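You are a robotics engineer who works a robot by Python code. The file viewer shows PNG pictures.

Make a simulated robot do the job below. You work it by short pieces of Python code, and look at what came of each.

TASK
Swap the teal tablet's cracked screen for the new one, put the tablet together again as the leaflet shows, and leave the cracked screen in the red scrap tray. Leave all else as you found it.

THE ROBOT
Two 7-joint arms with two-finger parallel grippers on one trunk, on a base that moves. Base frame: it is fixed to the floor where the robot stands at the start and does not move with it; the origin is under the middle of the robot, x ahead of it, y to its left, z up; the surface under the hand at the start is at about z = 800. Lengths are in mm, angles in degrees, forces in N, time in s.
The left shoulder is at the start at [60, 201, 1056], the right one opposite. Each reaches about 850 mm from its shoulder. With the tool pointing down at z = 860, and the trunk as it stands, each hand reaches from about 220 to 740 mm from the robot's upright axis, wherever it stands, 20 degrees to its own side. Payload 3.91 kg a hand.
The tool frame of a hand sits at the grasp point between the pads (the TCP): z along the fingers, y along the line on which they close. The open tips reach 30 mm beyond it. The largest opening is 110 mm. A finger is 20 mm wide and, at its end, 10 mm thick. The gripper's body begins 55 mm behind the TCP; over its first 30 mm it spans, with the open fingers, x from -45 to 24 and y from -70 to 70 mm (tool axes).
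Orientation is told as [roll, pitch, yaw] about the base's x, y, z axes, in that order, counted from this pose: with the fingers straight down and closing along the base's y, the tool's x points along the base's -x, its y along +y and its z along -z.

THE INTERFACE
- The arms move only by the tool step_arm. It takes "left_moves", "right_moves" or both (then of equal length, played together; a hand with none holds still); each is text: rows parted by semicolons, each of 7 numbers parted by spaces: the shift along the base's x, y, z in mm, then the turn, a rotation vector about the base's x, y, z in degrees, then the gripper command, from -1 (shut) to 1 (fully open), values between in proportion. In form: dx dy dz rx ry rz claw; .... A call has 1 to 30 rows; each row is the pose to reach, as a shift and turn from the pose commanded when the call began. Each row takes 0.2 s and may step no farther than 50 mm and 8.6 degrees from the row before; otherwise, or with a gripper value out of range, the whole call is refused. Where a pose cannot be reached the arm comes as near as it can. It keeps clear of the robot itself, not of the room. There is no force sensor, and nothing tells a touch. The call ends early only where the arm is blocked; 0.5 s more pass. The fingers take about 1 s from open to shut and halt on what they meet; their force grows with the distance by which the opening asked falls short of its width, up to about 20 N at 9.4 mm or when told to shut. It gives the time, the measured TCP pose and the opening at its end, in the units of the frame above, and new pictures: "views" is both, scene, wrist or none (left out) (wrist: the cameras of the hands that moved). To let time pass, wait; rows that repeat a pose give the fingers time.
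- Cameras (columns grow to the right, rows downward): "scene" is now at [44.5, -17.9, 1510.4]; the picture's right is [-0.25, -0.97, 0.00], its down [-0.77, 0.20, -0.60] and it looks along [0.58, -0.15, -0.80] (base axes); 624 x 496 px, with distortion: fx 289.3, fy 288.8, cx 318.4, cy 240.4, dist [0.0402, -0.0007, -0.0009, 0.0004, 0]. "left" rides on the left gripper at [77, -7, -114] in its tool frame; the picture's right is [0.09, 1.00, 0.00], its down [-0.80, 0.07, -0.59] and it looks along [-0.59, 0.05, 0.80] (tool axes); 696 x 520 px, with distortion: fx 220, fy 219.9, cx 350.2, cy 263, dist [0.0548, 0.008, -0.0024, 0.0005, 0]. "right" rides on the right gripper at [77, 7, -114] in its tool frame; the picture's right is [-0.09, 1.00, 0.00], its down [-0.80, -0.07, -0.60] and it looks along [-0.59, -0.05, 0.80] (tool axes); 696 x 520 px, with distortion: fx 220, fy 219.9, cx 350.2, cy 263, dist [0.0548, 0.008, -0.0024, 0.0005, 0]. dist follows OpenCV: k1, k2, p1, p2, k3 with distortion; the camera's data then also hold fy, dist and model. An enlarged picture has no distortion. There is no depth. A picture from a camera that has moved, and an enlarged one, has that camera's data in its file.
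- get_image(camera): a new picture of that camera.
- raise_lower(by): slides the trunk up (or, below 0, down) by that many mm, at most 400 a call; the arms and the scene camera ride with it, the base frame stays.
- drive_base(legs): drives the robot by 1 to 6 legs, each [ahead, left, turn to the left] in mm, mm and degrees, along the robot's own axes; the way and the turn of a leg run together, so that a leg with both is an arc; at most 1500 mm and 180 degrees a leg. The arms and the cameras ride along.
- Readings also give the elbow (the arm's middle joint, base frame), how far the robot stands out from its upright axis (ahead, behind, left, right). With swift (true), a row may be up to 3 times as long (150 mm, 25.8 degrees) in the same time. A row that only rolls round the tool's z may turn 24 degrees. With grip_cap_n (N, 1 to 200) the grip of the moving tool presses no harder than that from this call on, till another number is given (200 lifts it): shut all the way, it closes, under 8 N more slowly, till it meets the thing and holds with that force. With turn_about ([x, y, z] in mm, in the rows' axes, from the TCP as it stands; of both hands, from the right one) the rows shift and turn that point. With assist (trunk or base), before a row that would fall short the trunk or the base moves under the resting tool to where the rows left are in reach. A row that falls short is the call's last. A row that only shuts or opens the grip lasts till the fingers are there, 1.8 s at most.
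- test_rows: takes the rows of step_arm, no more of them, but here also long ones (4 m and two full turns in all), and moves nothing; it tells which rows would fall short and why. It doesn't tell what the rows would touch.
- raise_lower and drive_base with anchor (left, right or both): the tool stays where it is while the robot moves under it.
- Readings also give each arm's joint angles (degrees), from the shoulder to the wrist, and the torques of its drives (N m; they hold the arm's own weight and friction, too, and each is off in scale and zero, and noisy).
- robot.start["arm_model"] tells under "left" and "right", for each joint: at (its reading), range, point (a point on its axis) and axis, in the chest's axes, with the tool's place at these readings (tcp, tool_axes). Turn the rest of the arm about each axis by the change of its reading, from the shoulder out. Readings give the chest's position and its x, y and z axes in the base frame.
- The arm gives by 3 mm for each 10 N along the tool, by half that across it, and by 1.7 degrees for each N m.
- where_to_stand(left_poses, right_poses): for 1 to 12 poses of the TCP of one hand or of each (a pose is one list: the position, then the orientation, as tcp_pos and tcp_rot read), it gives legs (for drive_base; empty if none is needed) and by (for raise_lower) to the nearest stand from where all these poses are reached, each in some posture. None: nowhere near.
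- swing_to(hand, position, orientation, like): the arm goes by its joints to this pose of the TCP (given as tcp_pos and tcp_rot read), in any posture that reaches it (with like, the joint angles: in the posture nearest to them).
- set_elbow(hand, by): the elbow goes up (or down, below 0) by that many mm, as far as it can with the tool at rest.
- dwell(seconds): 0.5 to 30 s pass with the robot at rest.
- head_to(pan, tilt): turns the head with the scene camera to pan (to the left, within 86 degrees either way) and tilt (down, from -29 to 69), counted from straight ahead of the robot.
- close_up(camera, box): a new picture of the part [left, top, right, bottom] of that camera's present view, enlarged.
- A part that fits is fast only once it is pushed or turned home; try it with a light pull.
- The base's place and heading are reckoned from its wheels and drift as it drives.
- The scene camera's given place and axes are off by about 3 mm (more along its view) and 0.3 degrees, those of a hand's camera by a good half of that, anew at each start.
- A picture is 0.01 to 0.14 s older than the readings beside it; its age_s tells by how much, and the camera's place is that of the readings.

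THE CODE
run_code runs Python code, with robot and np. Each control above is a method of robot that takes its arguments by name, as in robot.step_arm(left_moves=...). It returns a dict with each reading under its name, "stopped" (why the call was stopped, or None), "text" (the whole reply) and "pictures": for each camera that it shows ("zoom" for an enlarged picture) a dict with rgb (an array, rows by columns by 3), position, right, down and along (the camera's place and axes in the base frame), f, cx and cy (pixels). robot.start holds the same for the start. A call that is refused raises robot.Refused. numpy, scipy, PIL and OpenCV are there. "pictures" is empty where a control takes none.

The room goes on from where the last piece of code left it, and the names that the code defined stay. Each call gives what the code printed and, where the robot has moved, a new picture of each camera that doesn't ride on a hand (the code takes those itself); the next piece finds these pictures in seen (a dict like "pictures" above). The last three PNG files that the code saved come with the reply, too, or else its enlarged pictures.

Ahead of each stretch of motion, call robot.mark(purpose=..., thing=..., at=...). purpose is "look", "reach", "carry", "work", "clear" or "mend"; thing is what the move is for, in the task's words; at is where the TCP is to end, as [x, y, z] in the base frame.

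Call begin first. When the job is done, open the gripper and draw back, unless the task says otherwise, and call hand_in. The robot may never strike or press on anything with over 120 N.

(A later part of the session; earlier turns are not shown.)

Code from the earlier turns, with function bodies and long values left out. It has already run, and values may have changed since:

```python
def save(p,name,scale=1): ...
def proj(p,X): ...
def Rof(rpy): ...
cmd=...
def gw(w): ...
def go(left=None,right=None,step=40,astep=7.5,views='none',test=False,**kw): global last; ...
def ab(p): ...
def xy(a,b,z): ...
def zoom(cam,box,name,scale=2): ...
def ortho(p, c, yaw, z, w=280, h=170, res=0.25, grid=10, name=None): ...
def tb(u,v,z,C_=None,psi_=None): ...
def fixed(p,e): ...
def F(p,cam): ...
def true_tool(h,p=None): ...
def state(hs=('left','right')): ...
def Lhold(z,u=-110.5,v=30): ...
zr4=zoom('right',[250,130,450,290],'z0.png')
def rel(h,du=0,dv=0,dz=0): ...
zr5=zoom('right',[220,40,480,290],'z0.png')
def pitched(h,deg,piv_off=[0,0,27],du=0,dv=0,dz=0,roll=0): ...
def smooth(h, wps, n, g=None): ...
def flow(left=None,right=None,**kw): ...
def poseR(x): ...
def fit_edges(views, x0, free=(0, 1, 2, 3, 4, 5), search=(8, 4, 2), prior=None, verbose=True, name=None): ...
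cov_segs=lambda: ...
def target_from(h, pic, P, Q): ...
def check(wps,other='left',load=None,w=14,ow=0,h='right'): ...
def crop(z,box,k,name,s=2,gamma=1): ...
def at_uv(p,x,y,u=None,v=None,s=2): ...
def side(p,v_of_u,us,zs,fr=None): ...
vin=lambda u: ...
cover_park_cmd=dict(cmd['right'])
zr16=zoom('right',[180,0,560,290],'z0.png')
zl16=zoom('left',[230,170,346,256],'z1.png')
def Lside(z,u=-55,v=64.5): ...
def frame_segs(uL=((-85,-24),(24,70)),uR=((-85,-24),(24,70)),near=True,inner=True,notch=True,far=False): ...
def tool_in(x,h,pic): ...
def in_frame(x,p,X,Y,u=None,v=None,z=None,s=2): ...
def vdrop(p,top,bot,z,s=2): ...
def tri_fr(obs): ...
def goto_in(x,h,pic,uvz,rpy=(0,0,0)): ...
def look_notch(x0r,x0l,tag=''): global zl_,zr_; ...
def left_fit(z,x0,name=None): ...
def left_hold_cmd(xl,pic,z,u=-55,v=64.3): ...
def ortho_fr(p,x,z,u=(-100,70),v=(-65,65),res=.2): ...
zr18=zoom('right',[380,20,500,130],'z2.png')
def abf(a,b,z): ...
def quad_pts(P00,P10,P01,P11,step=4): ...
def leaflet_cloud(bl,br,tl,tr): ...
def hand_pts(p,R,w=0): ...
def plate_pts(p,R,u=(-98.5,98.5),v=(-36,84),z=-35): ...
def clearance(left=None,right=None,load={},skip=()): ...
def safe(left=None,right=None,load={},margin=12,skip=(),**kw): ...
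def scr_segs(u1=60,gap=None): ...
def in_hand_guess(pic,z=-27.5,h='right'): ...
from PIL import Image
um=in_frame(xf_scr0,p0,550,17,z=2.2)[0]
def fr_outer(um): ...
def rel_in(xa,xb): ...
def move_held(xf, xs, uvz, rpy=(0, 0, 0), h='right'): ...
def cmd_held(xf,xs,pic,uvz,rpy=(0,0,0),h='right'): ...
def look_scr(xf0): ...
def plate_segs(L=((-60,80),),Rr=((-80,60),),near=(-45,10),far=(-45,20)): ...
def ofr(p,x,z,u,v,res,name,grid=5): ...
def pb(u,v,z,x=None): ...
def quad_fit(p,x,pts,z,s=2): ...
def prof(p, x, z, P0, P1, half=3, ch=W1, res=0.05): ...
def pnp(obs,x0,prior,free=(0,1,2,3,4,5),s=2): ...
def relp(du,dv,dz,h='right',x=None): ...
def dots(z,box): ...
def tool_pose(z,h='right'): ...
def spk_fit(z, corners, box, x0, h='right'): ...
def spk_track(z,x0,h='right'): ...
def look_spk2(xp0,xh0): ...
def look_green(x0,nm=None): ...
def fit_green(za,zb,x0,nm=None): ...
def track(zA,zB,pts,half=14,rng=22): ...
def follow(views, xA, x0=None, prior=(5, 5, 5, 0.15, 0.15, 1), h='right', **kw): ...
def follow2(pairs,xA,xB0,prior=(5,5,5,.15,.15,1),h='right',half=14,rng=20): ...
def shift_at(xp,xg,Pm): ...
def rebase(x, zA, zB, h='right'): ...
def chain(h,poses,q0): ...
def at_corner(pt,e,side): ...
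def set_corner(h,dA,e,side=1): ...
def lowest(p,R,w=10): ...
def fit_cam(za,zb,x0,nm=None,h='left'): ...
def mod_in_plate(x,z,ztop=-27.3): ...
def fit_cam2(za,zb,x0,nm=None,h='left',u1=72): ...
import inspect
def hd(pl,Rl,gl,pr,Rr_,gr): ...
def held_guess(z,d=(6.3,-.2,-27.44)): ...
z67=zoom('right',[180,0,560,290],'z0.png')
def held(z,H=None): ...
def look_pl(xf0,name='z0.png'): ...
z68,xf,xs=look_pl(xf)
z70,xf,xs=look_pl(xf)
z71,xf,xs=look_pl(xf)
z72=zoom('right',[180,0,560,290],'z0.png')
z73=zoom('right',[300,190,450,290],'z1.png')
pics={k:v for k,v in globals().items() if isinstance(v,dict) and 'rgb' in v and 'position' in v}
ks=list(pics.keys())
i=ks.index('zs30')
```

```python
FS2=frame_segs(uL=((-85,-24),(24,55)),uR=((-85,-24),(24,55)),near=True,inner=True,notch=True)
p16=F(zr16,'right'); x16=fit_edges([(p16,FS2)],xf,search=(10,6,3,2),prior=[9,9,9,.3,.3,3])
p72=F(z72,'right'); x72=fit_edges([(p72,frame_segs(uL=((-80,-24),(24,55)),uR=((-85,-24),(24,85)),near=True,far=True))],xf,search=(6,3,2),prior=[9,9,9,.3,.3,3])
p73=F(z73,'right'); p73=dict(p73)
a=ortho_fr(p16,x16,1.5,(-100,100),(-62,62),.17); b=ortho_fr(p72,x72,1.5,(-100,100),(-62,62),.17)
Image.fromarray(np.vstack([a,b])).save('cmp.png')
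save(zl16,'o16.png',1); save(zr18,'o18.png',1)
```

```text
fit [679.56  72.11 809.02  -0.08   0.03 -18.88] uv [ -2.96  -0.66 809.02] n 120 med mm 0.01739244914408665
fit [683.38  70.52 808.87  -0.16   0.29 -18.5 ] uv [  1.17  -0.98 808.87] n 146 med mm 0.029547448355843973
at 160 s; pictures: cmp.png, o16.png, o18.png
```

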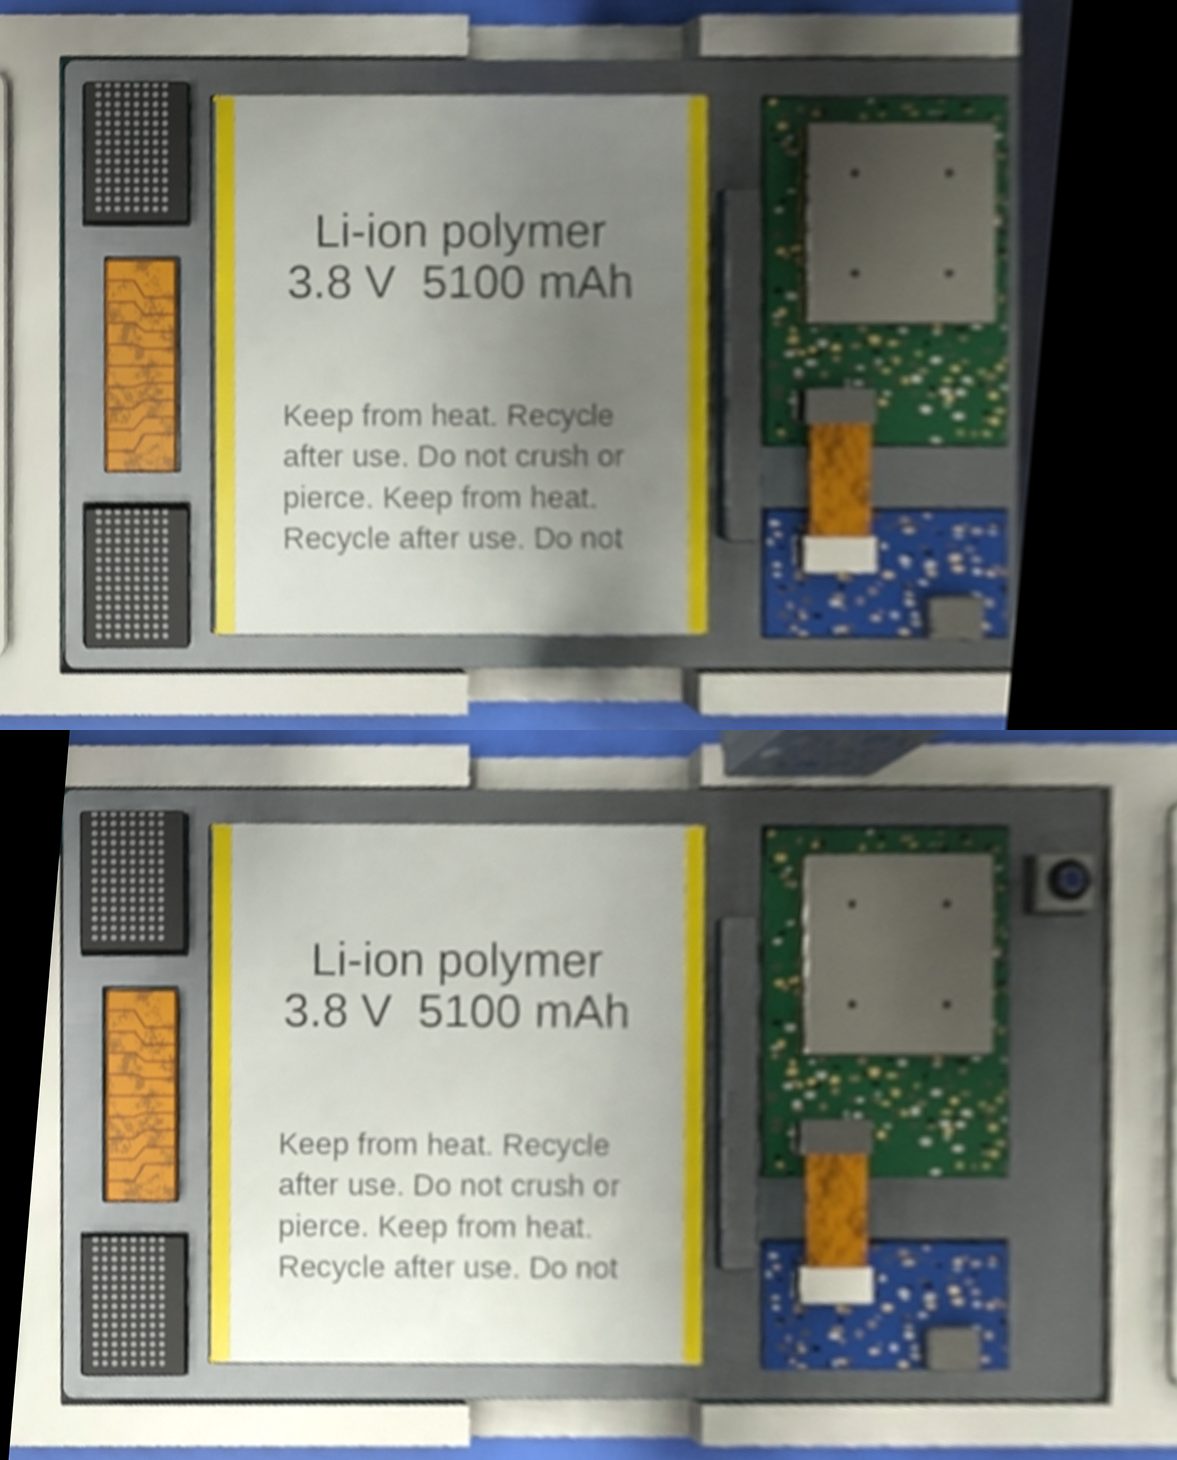

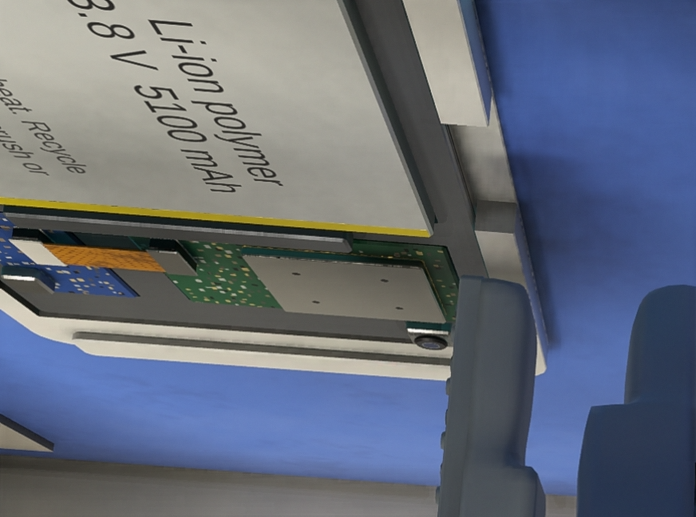

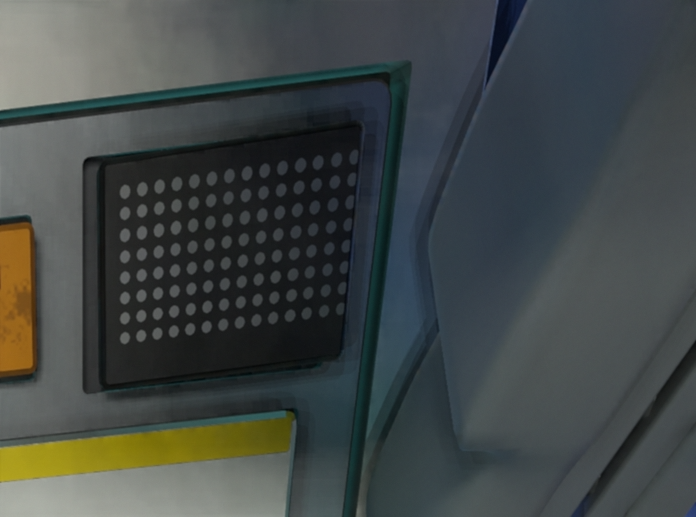

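```python
l_=robot.get_image(camera='left')['pictures']['left']
q=proj(F(l_,'left'),[tb(20,-60,808),tb(110,60,808),tb(20,60,808),tb(110,-60,808)]); print(q)
zn=zoom('left',[215,195,335,265],'zn.png')
save(zl16,'o16.png',2)
```

```text
[[206.48 217.19]
 [328.36 245.94]
 [325.31 226.92]
 [243.95 239.81]]
at 160 s; pictures: zn.png, o16.png
```

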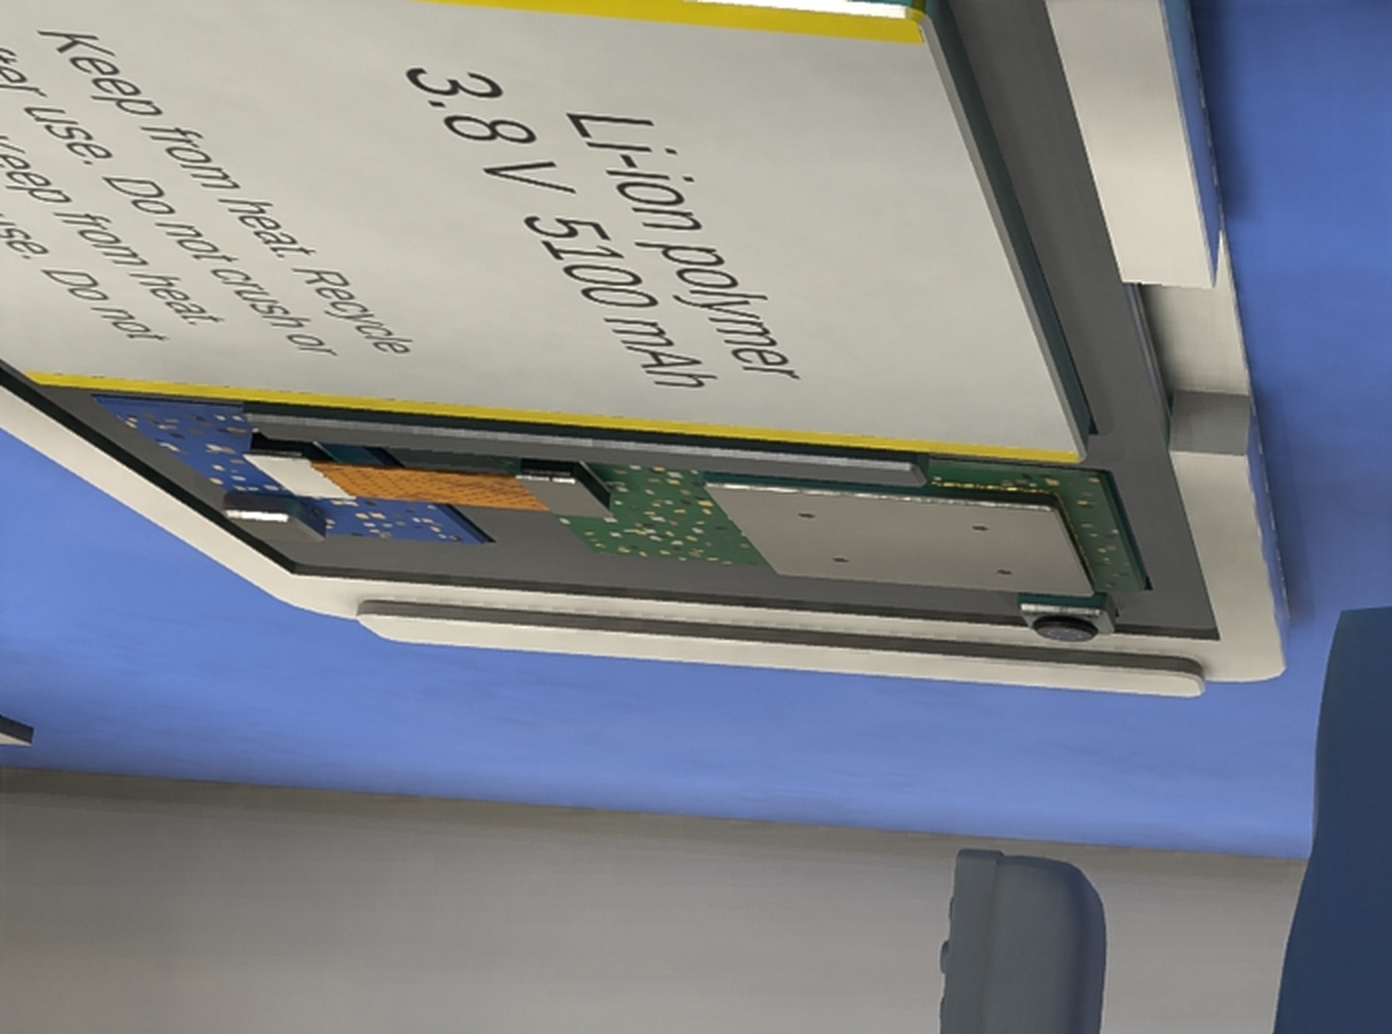

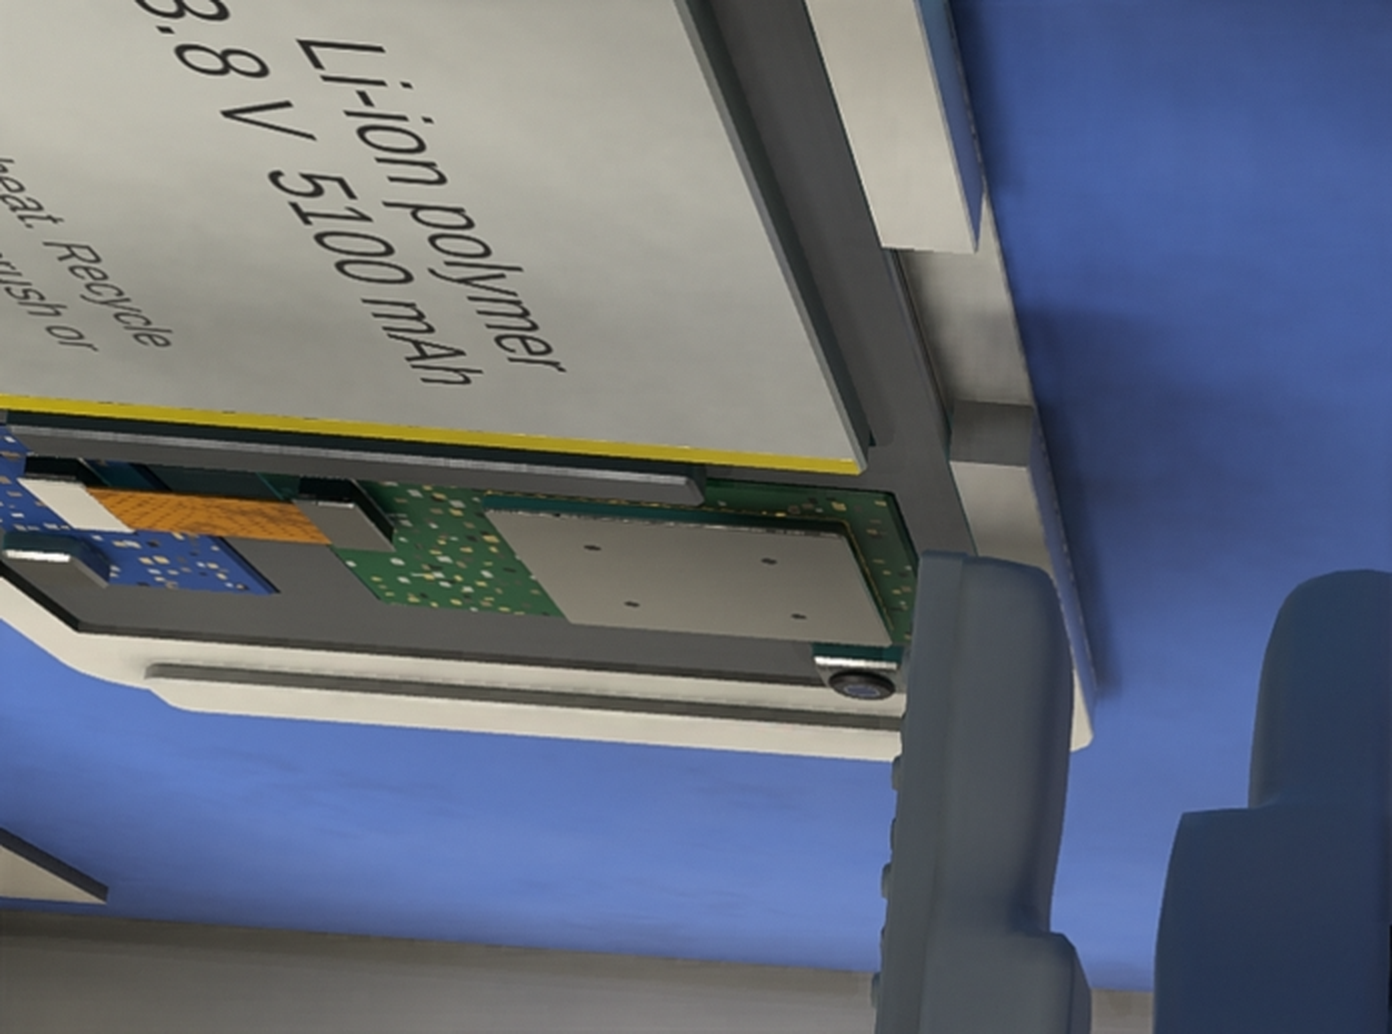

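```python
xf72=x72.copy()
zs=zoom('scene',[395,235,500,305],'zs.png'); ps=F(zs,'scene')
Rp=cover_park_cmd['R']; cc=cover_park_cmd['p']+Rp.apply([0,24,0]); 
xc=fit_edges([(ps,[(a,b,[0,1,-1],0) for a,b,_,_ in cov_segs()])],np.r_[cc[:2],804.3,0,0,-109.4],free=(0,1,5),search=(14,8,4),name='f')
print(ab(xc[:3]), Rof(xc[3:]).inv().apply(cover_park_cmd['p']-xc[:3]))
G=xc[:3]+Rof(xc[3:]).apply([0,-24,0])
Rw=[(xy(590,190,900),[0,0,-26],gw(90)),(xy(490,-80,905),[0,0,-70],gw(55)),(xy(455,-290,885),[0,0,-104],gw(38)),(np.r_[G[:2],858],[0,0,xc[5]],gw(36),1.5)]
print(clearance(None,Rw)); go(right=smooth('right',Rw,None),step=50,astep=8.6,test=True)
```

```text
fit [ 339.17 -468.83  804.3     0.      0.   -109.3 ] uv [-156.98 -620.95  804.3 ] n 83 med mm 0.0352086194715743
[ 475.64 -329.55  804.3 ] [  0.41 -22.64  30.7 ]
{('right', 'leaflet'): (82.3, 1.0), ('right', 'tray'): (42.6, 12.5), ('right', 'printer'): (179.4, 16.0), ('right', 'shelf'): (152.9, 2.0), 'hands': (57.8, 0.0)}
every row is in reach
at 160 s; pictures: scene, zs.png, f0.png
```

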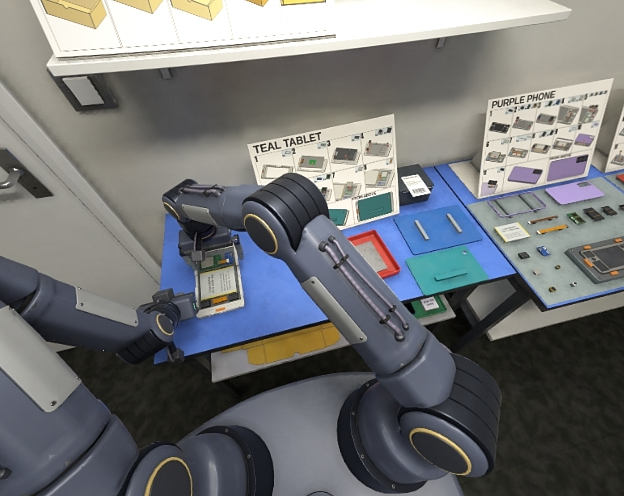

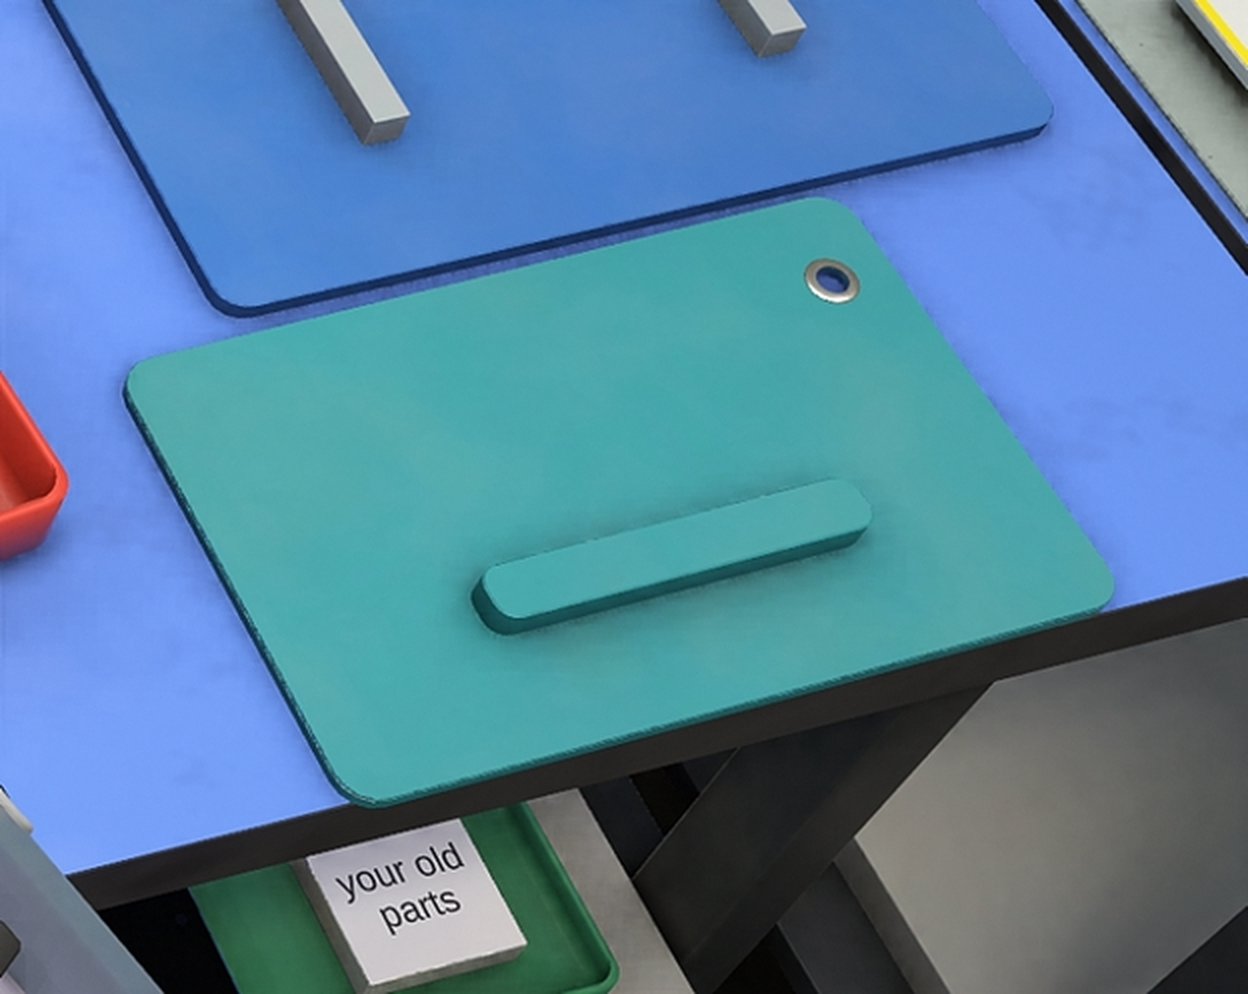

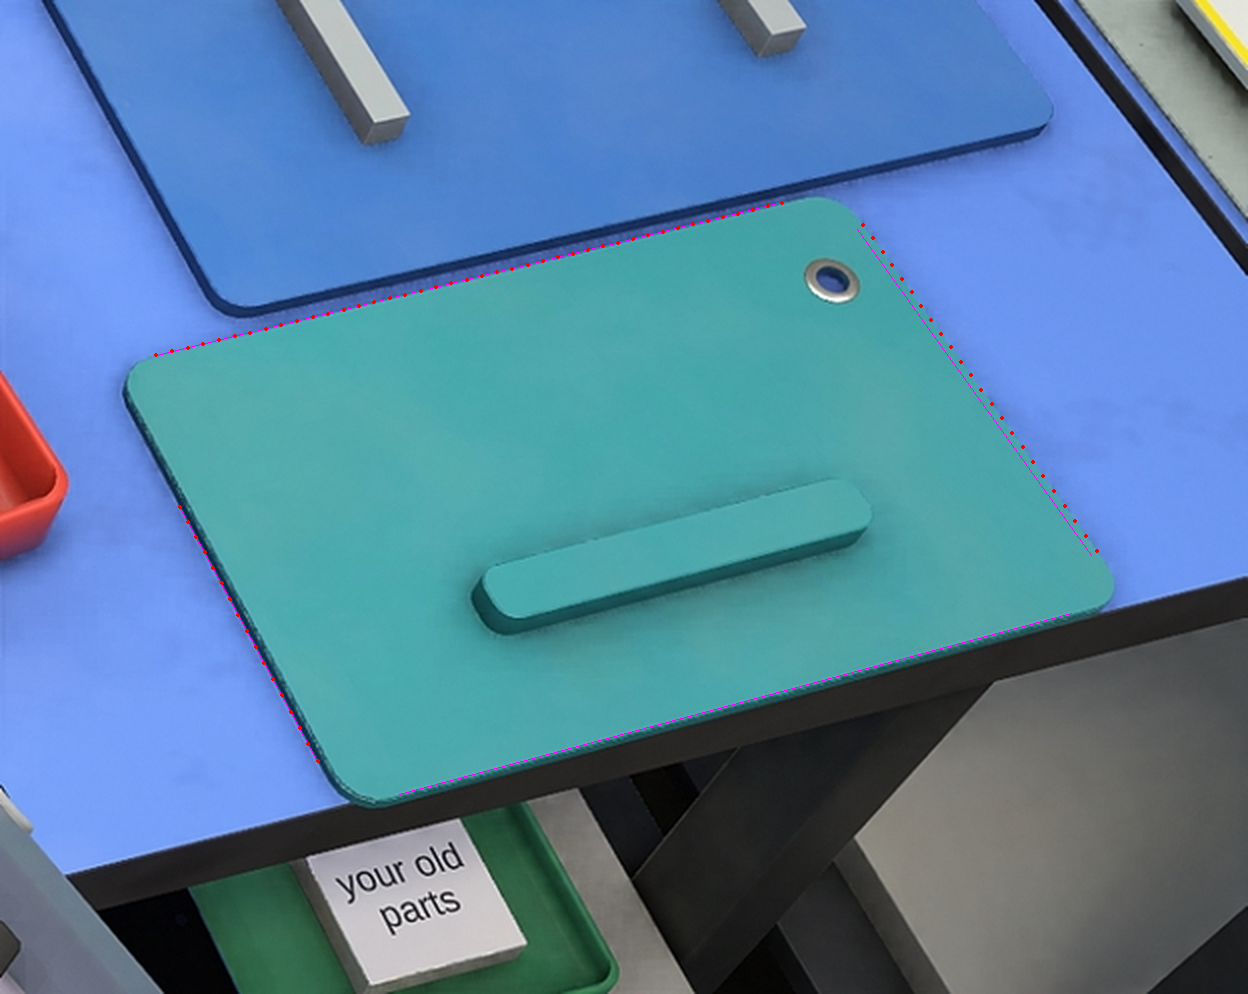

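```python
G=cover_park_cmd['p']+Rp.apply([-8,0,0])
Rw=[(xy(590,190,900),[0,0,-26],gw(90)),(xy(490,-80,905),[0,0,-70],gw(55)),(xy(455,-280,880),[0,0,-104],gw(34)),(np.r_[G[:2],848],[0,0,-109.4],gw(32),1.5)]
robot.mark(purpose='reach',thing='back cover',at=G.tolist())
r=safe(None,Rw)
z74=zoom('right',[180,0,620,330],'z0.png'); p=F(z74,'right')
GB=[0,1,-1]
CS=[((-85,60.1,0),(30,60.1,0),GB,0),((40,-60.1,0),(-85,-60.1,0),[0,1,0],0),((-98.5,-48,0),(-98.5,48,0),GB,0)]
xc=fit_edges([(p,CS)],np.r_[xc[:2],807,0,0,xc[5]],search=(8,4,2),prior=[5,5,5,.3,.3,2],name='f'); print(tool_in(xc,'right',z74))
```

```text
{('right', 'tray'): (40.3, 11.75), 'hands': (57.8, 0.0)}
right [ 319.1 -454.9  847.1] [  -0.4   -0.3 -109.2] w 31.9 cmd [ 320.32 -454.19  848.  ] elb [261.0, -291.6, 1310.1] 
  j [10.9, 32.7, -38.7, 105.9, 8.4, 33.7, 40.1] tq [-5.11, -11.65, -0.72, -2.99, -0.01, 0.16, 0.04]
t 164.9 stopped None
fit [ 340.9  -469.    806.95    0.07   -0.   -109.44] uv [-155.29 -620.57  806.95] n 75 med mm 0.017865623801735543
(array([ -7.3 , -24.39,  42.3 ]), array([-0.45, -0.44,  0.11]))
at 165 s; pictures: scene, z0.png, f0.png
```

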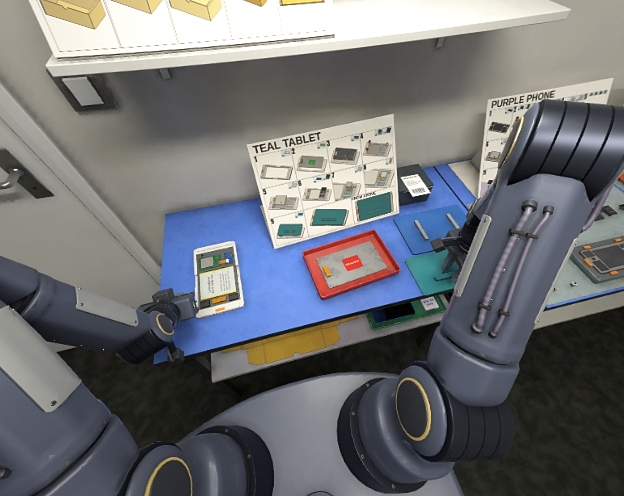

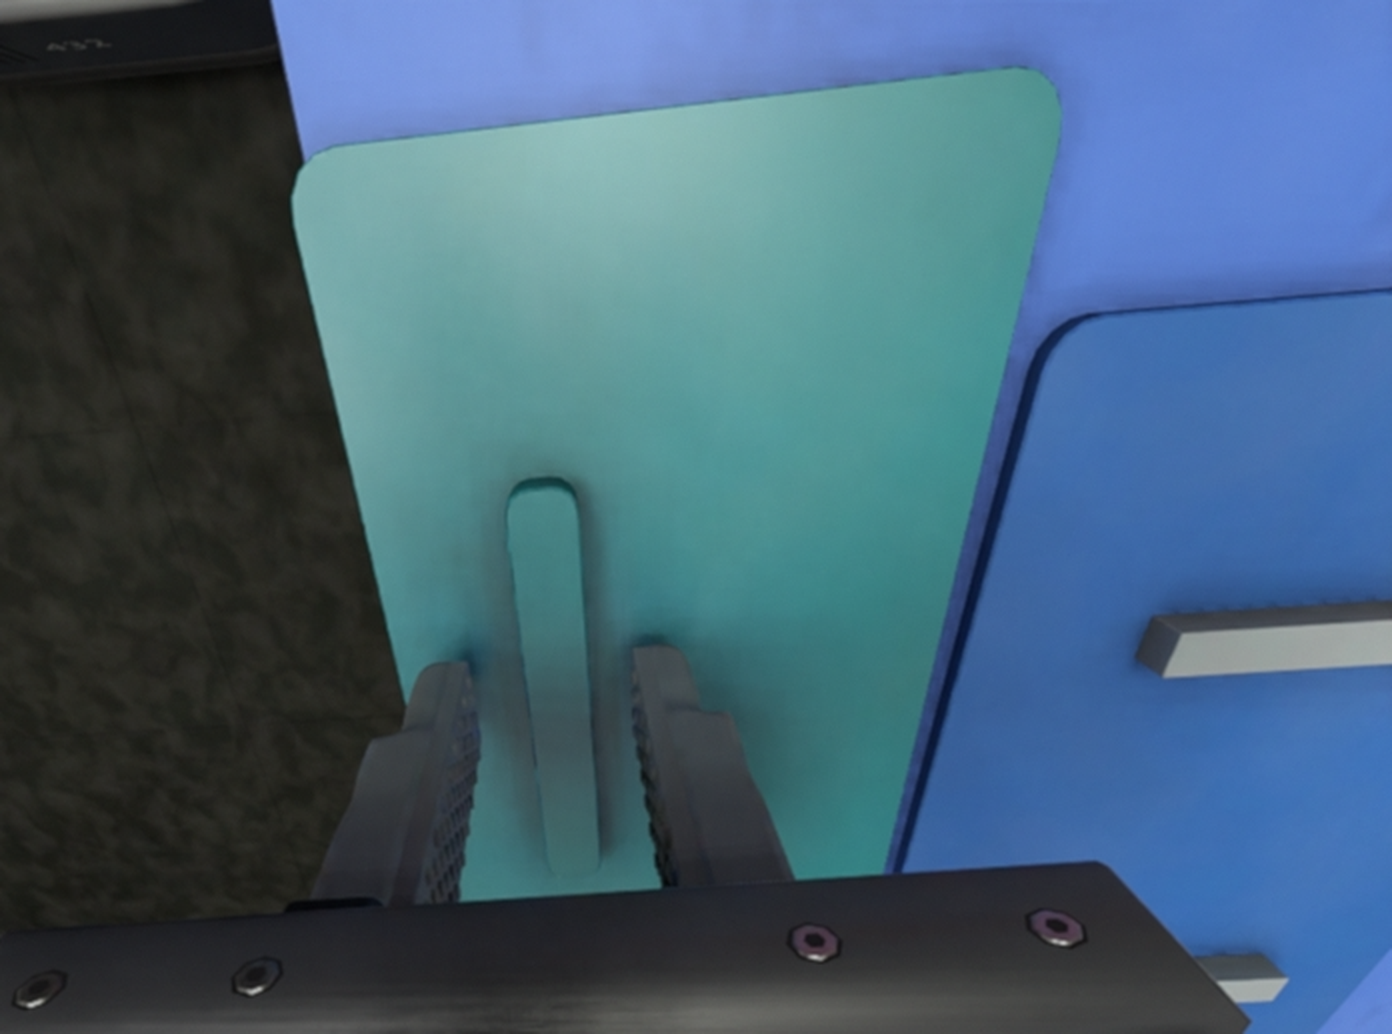

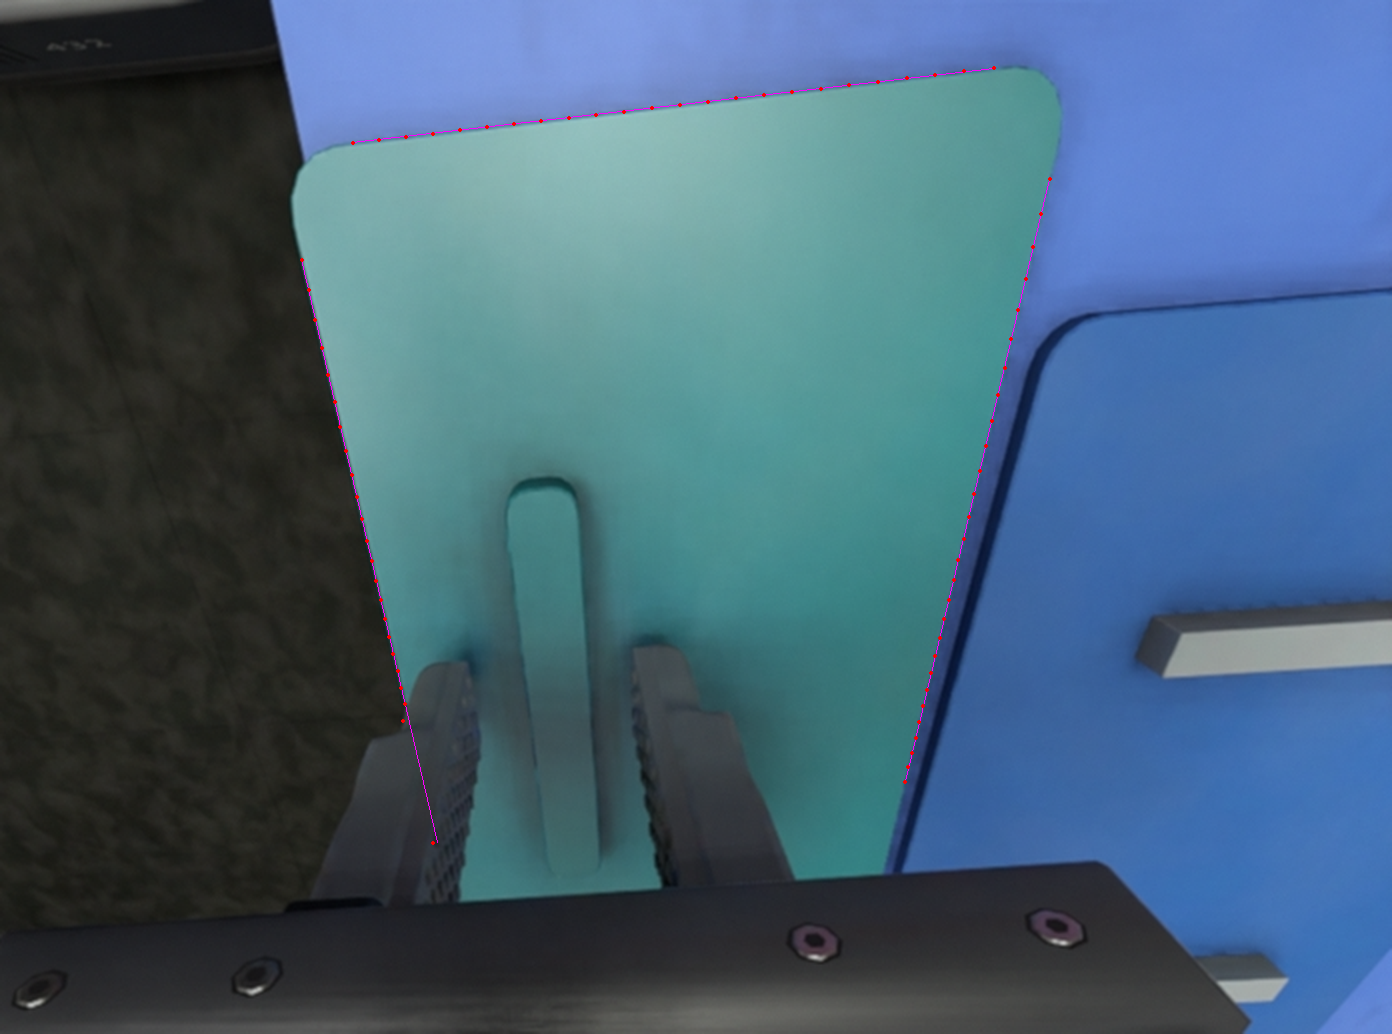

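```python
sL=zoom('scene',[235,105,415,258],'leaf.png')
P,Q=goto_in(xc,'right',z74,(-7.5,-24,30.0),(-.1,-.1,0)); print(P,Q.as_euler('xyz',degrees=True))
r=go(right=[(P+[0,0,4],Q,gw(28),1),(P,Q,gw(24),1),(None,None,-1,1)])
CS=[((-85,60.1,0),(30,60.1,0),GB,0),((-20,-60.1,0),(-85,-60.1,0),[0,1,0],0),((-98.5,-48,0),(-98.5,48,0),GB,0)]
robot.mark(purpose='carry',thing='back cover',at=tb(-7.5,-24,843).tolist())
r=go(right=[(P+[0,0,8],Q,None,1),(P+Rp.apply([-6,-3,0])+[0,0,35],Q,None,2)])
z75=zoom('right',[180,0,620,330],'z0.png'); p=F(z75,'right')
xc=fit_edges([(p,CS)],held_guess(z75,(7.5,24,-30)),search=(8,4,2),prior=[5,5,5,1,1,2],name='f'); print(tool_in(xc,'right',z75))
```

```text
[ 320.78 -454.14  835.7 ] [   0.35    0.34 -109.51]
right [ 319.8 -454.2  834.1] [   0.     0.  -109.5] w 13.4 cmd [ 320.78 -454.14  835.7 ] elb [261.6, -298.3, 1303.6] 
  j [12.8, 34.2, -37.1, 105.8, 9.9, 31.9, 39.1] tq [-4.96, -12.07, -0.57, -2.42, 0.0, 0.22, -0.05]
t 166.1 stopped None
right [ 319.2 -447.6  869.4] [  -0.1    0.1 -109.5] w 13.4 cmd [ 319.94 -447.48  870.7 ] elb [248.5, -277.5, 1327.0] 
  j [7.6, 29.2, -40.8, 107.1, 6.7, 36.1, 42.1] tq [-4.84, -10.6, -0.33, -3.82, 0.11, 0.36, 0.01]
t 167.2 stopped None
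fit [ 342.33 -463.06  839.71    0.09   -0.01 -109.5 ] uv [-155.79 -614.49  839.71] n 68 med mm 0.01320895255359467
(array([ -7.4 , -23.68,  30.15]), array([-0.16, -0.24, -0.09]))
at 167 s; pictures: scene, leaf.png, z0.png, f0.png
```

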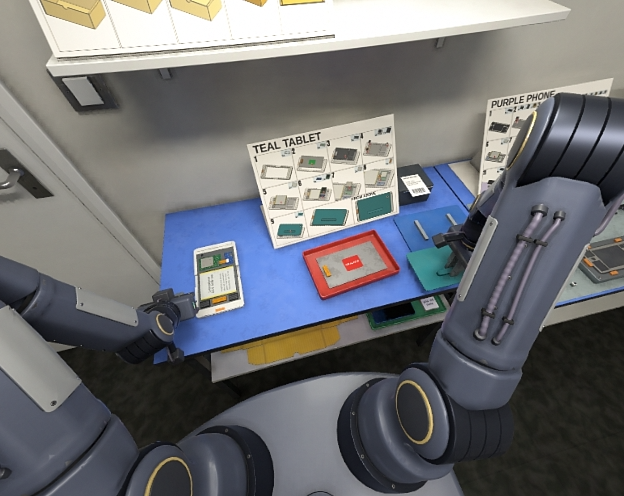

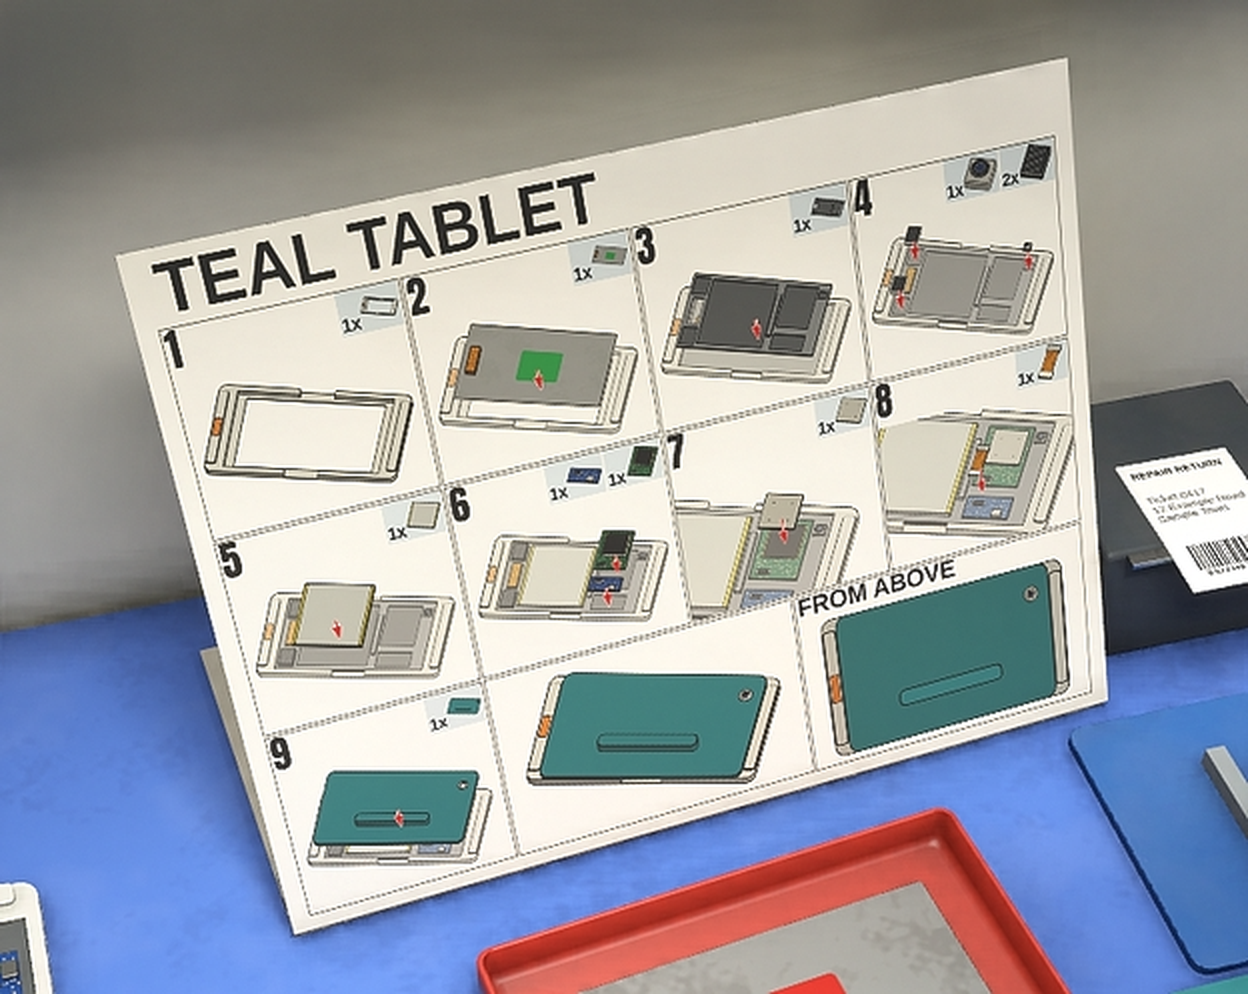

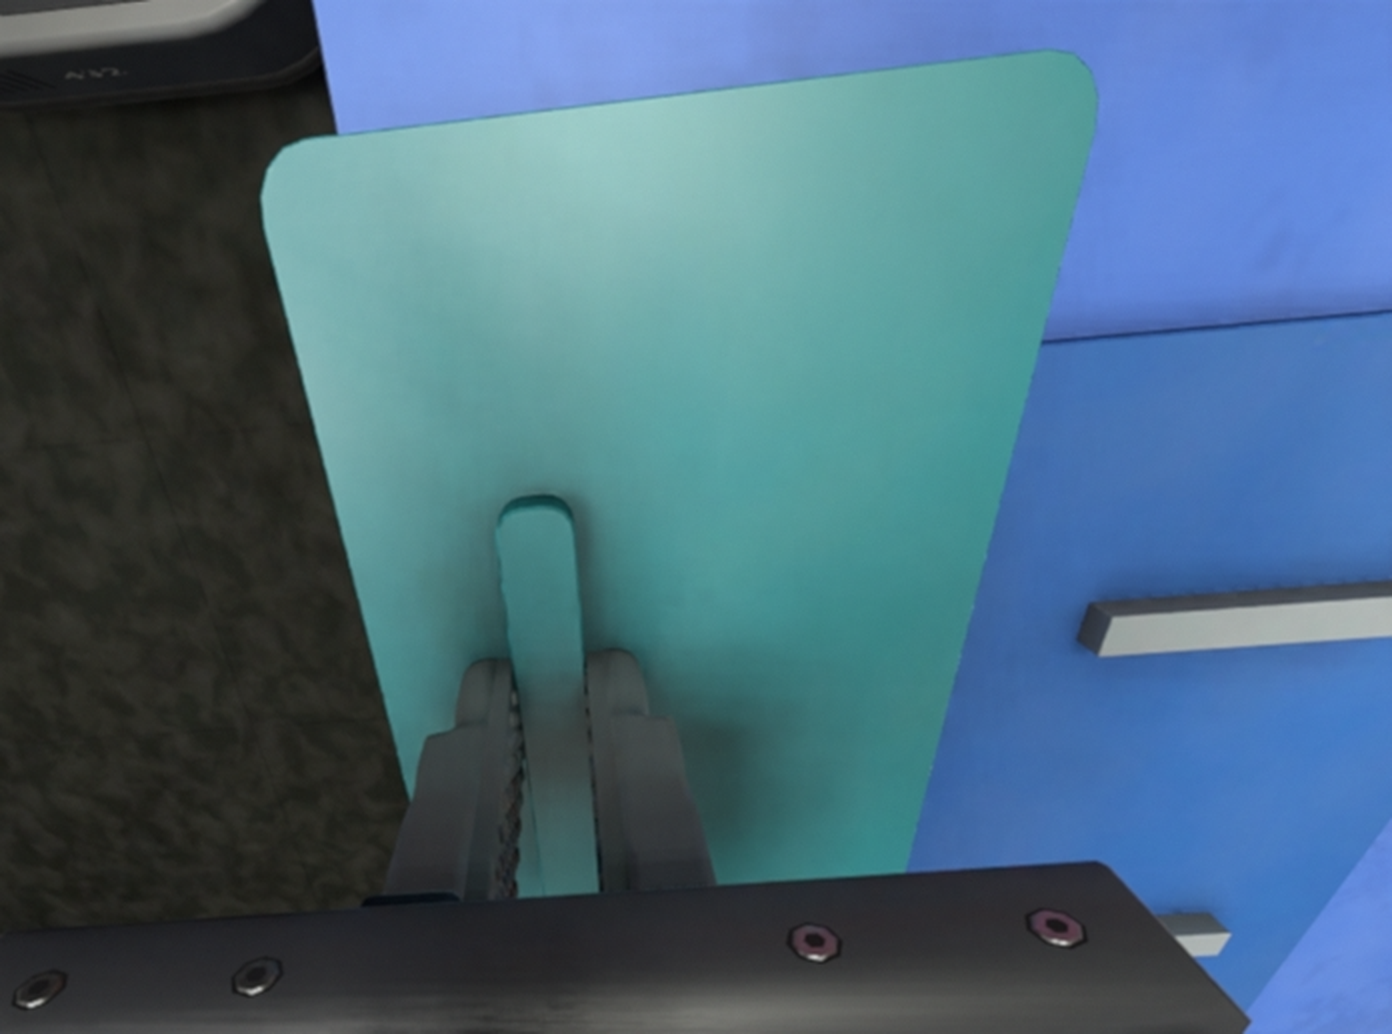

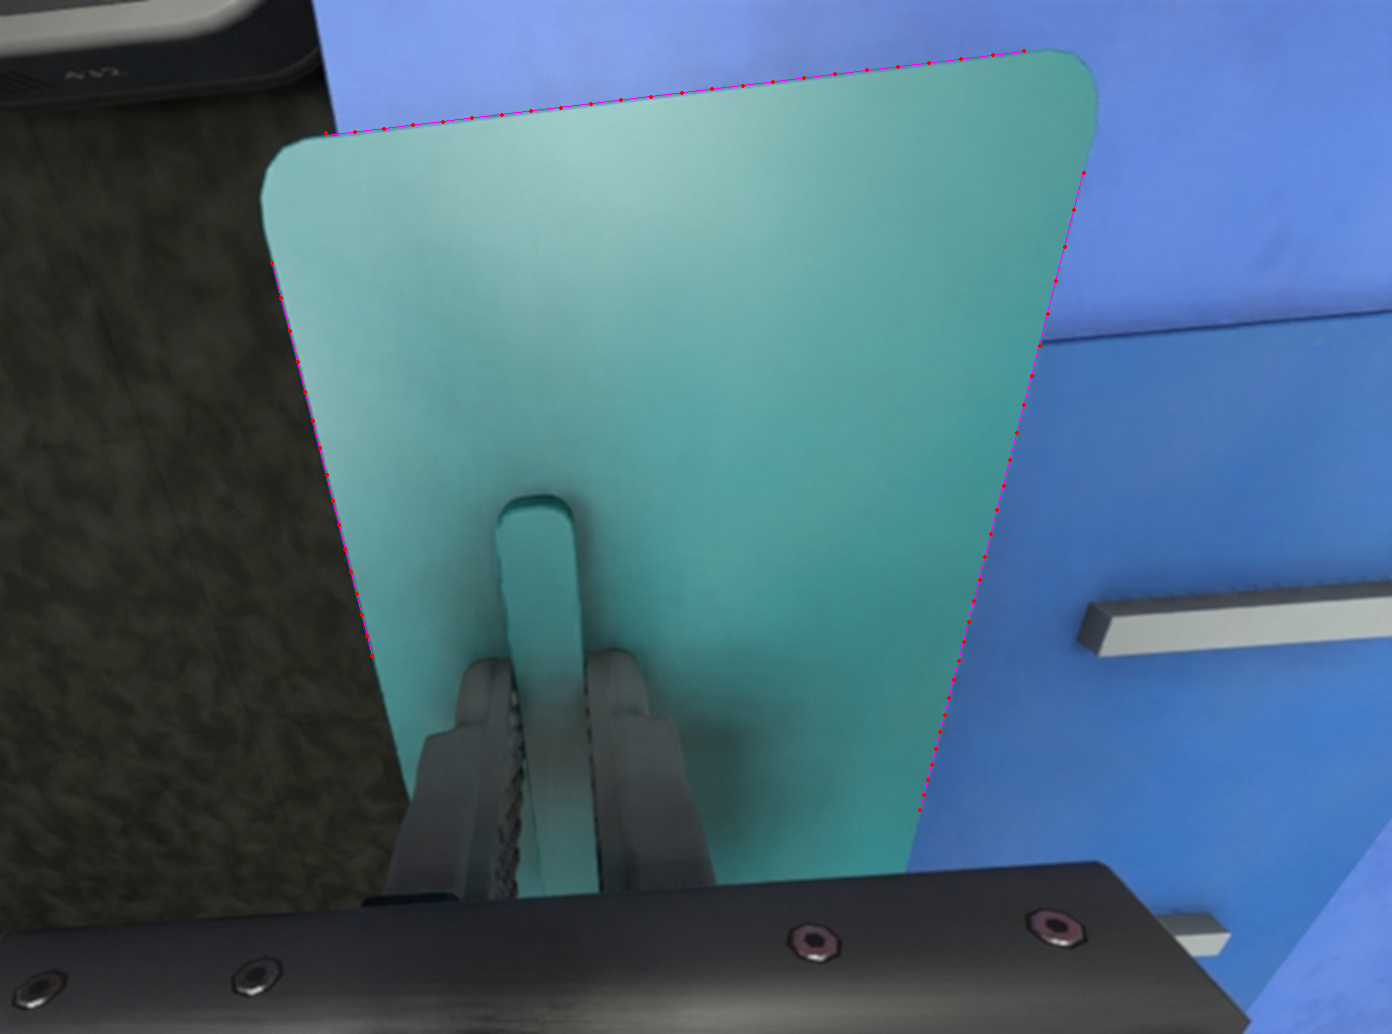

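```python
t75,R75=true_tool('right',z75); HC=(R75.inv().apply(xc[:3]-t75),R75.inv()*Rof(xc[3:]))
p70=F(z70,'right'); x70=fit_edges([(p70,FS2)],xf,search=(4,2),prior=[9,9,9,.3,.3,3])
p68=F(z68,'right'); x68=fit_edges([(p68,fr_outer(um))],xf,search=(4,2),prior=[9,9,9,.3,.3,3])
p67=F(z67,'right'); x67=fit_edges([(p67,fr_outer(um))],xf,search=(4,2),prior=[9,9,9,.3,.3,3])
ims=[ofr(p_,x_,2.2,(-116,-86),(-64,64),.1,'t.png',grid=0) for p_,x_ in ((p70,x70),(p68,x68),(p67,x67))]
ims=[]
for p_,x_ in ((p70,x70),(p68,x68),(p67,x67)):
    ofr(p_,x_,2.2,(-116,-86),(-64,64),.1,'t.png',grid=5); ims.append(np.array(Image.open('t.png')))
Image.fromarray(np.hstack(ims)).save('t.png')
save(zr4,'o4.png',2); save(zr5,'o5.png',2)
```

```text
fit [681.59  69.93 808.25   0.04   0.18 -18.41] uv [ -0.34  -2.1  808.25] n 110 med mm 0.018294445326371873
fit [683.47  70.04 808.35  -0.06   0.11 -18.35] uv [  1.41  -1.4  808.35] n 53 med mm 0.017747245761964684
fit [681.74  70.51 809.14  -0.     0.14 -18.29] uv [ -0.38  -1.5  809.14] n 54 med mm 0.023719882076681072
at 167 s; pictures: t.png, o4.png, o5.png
```

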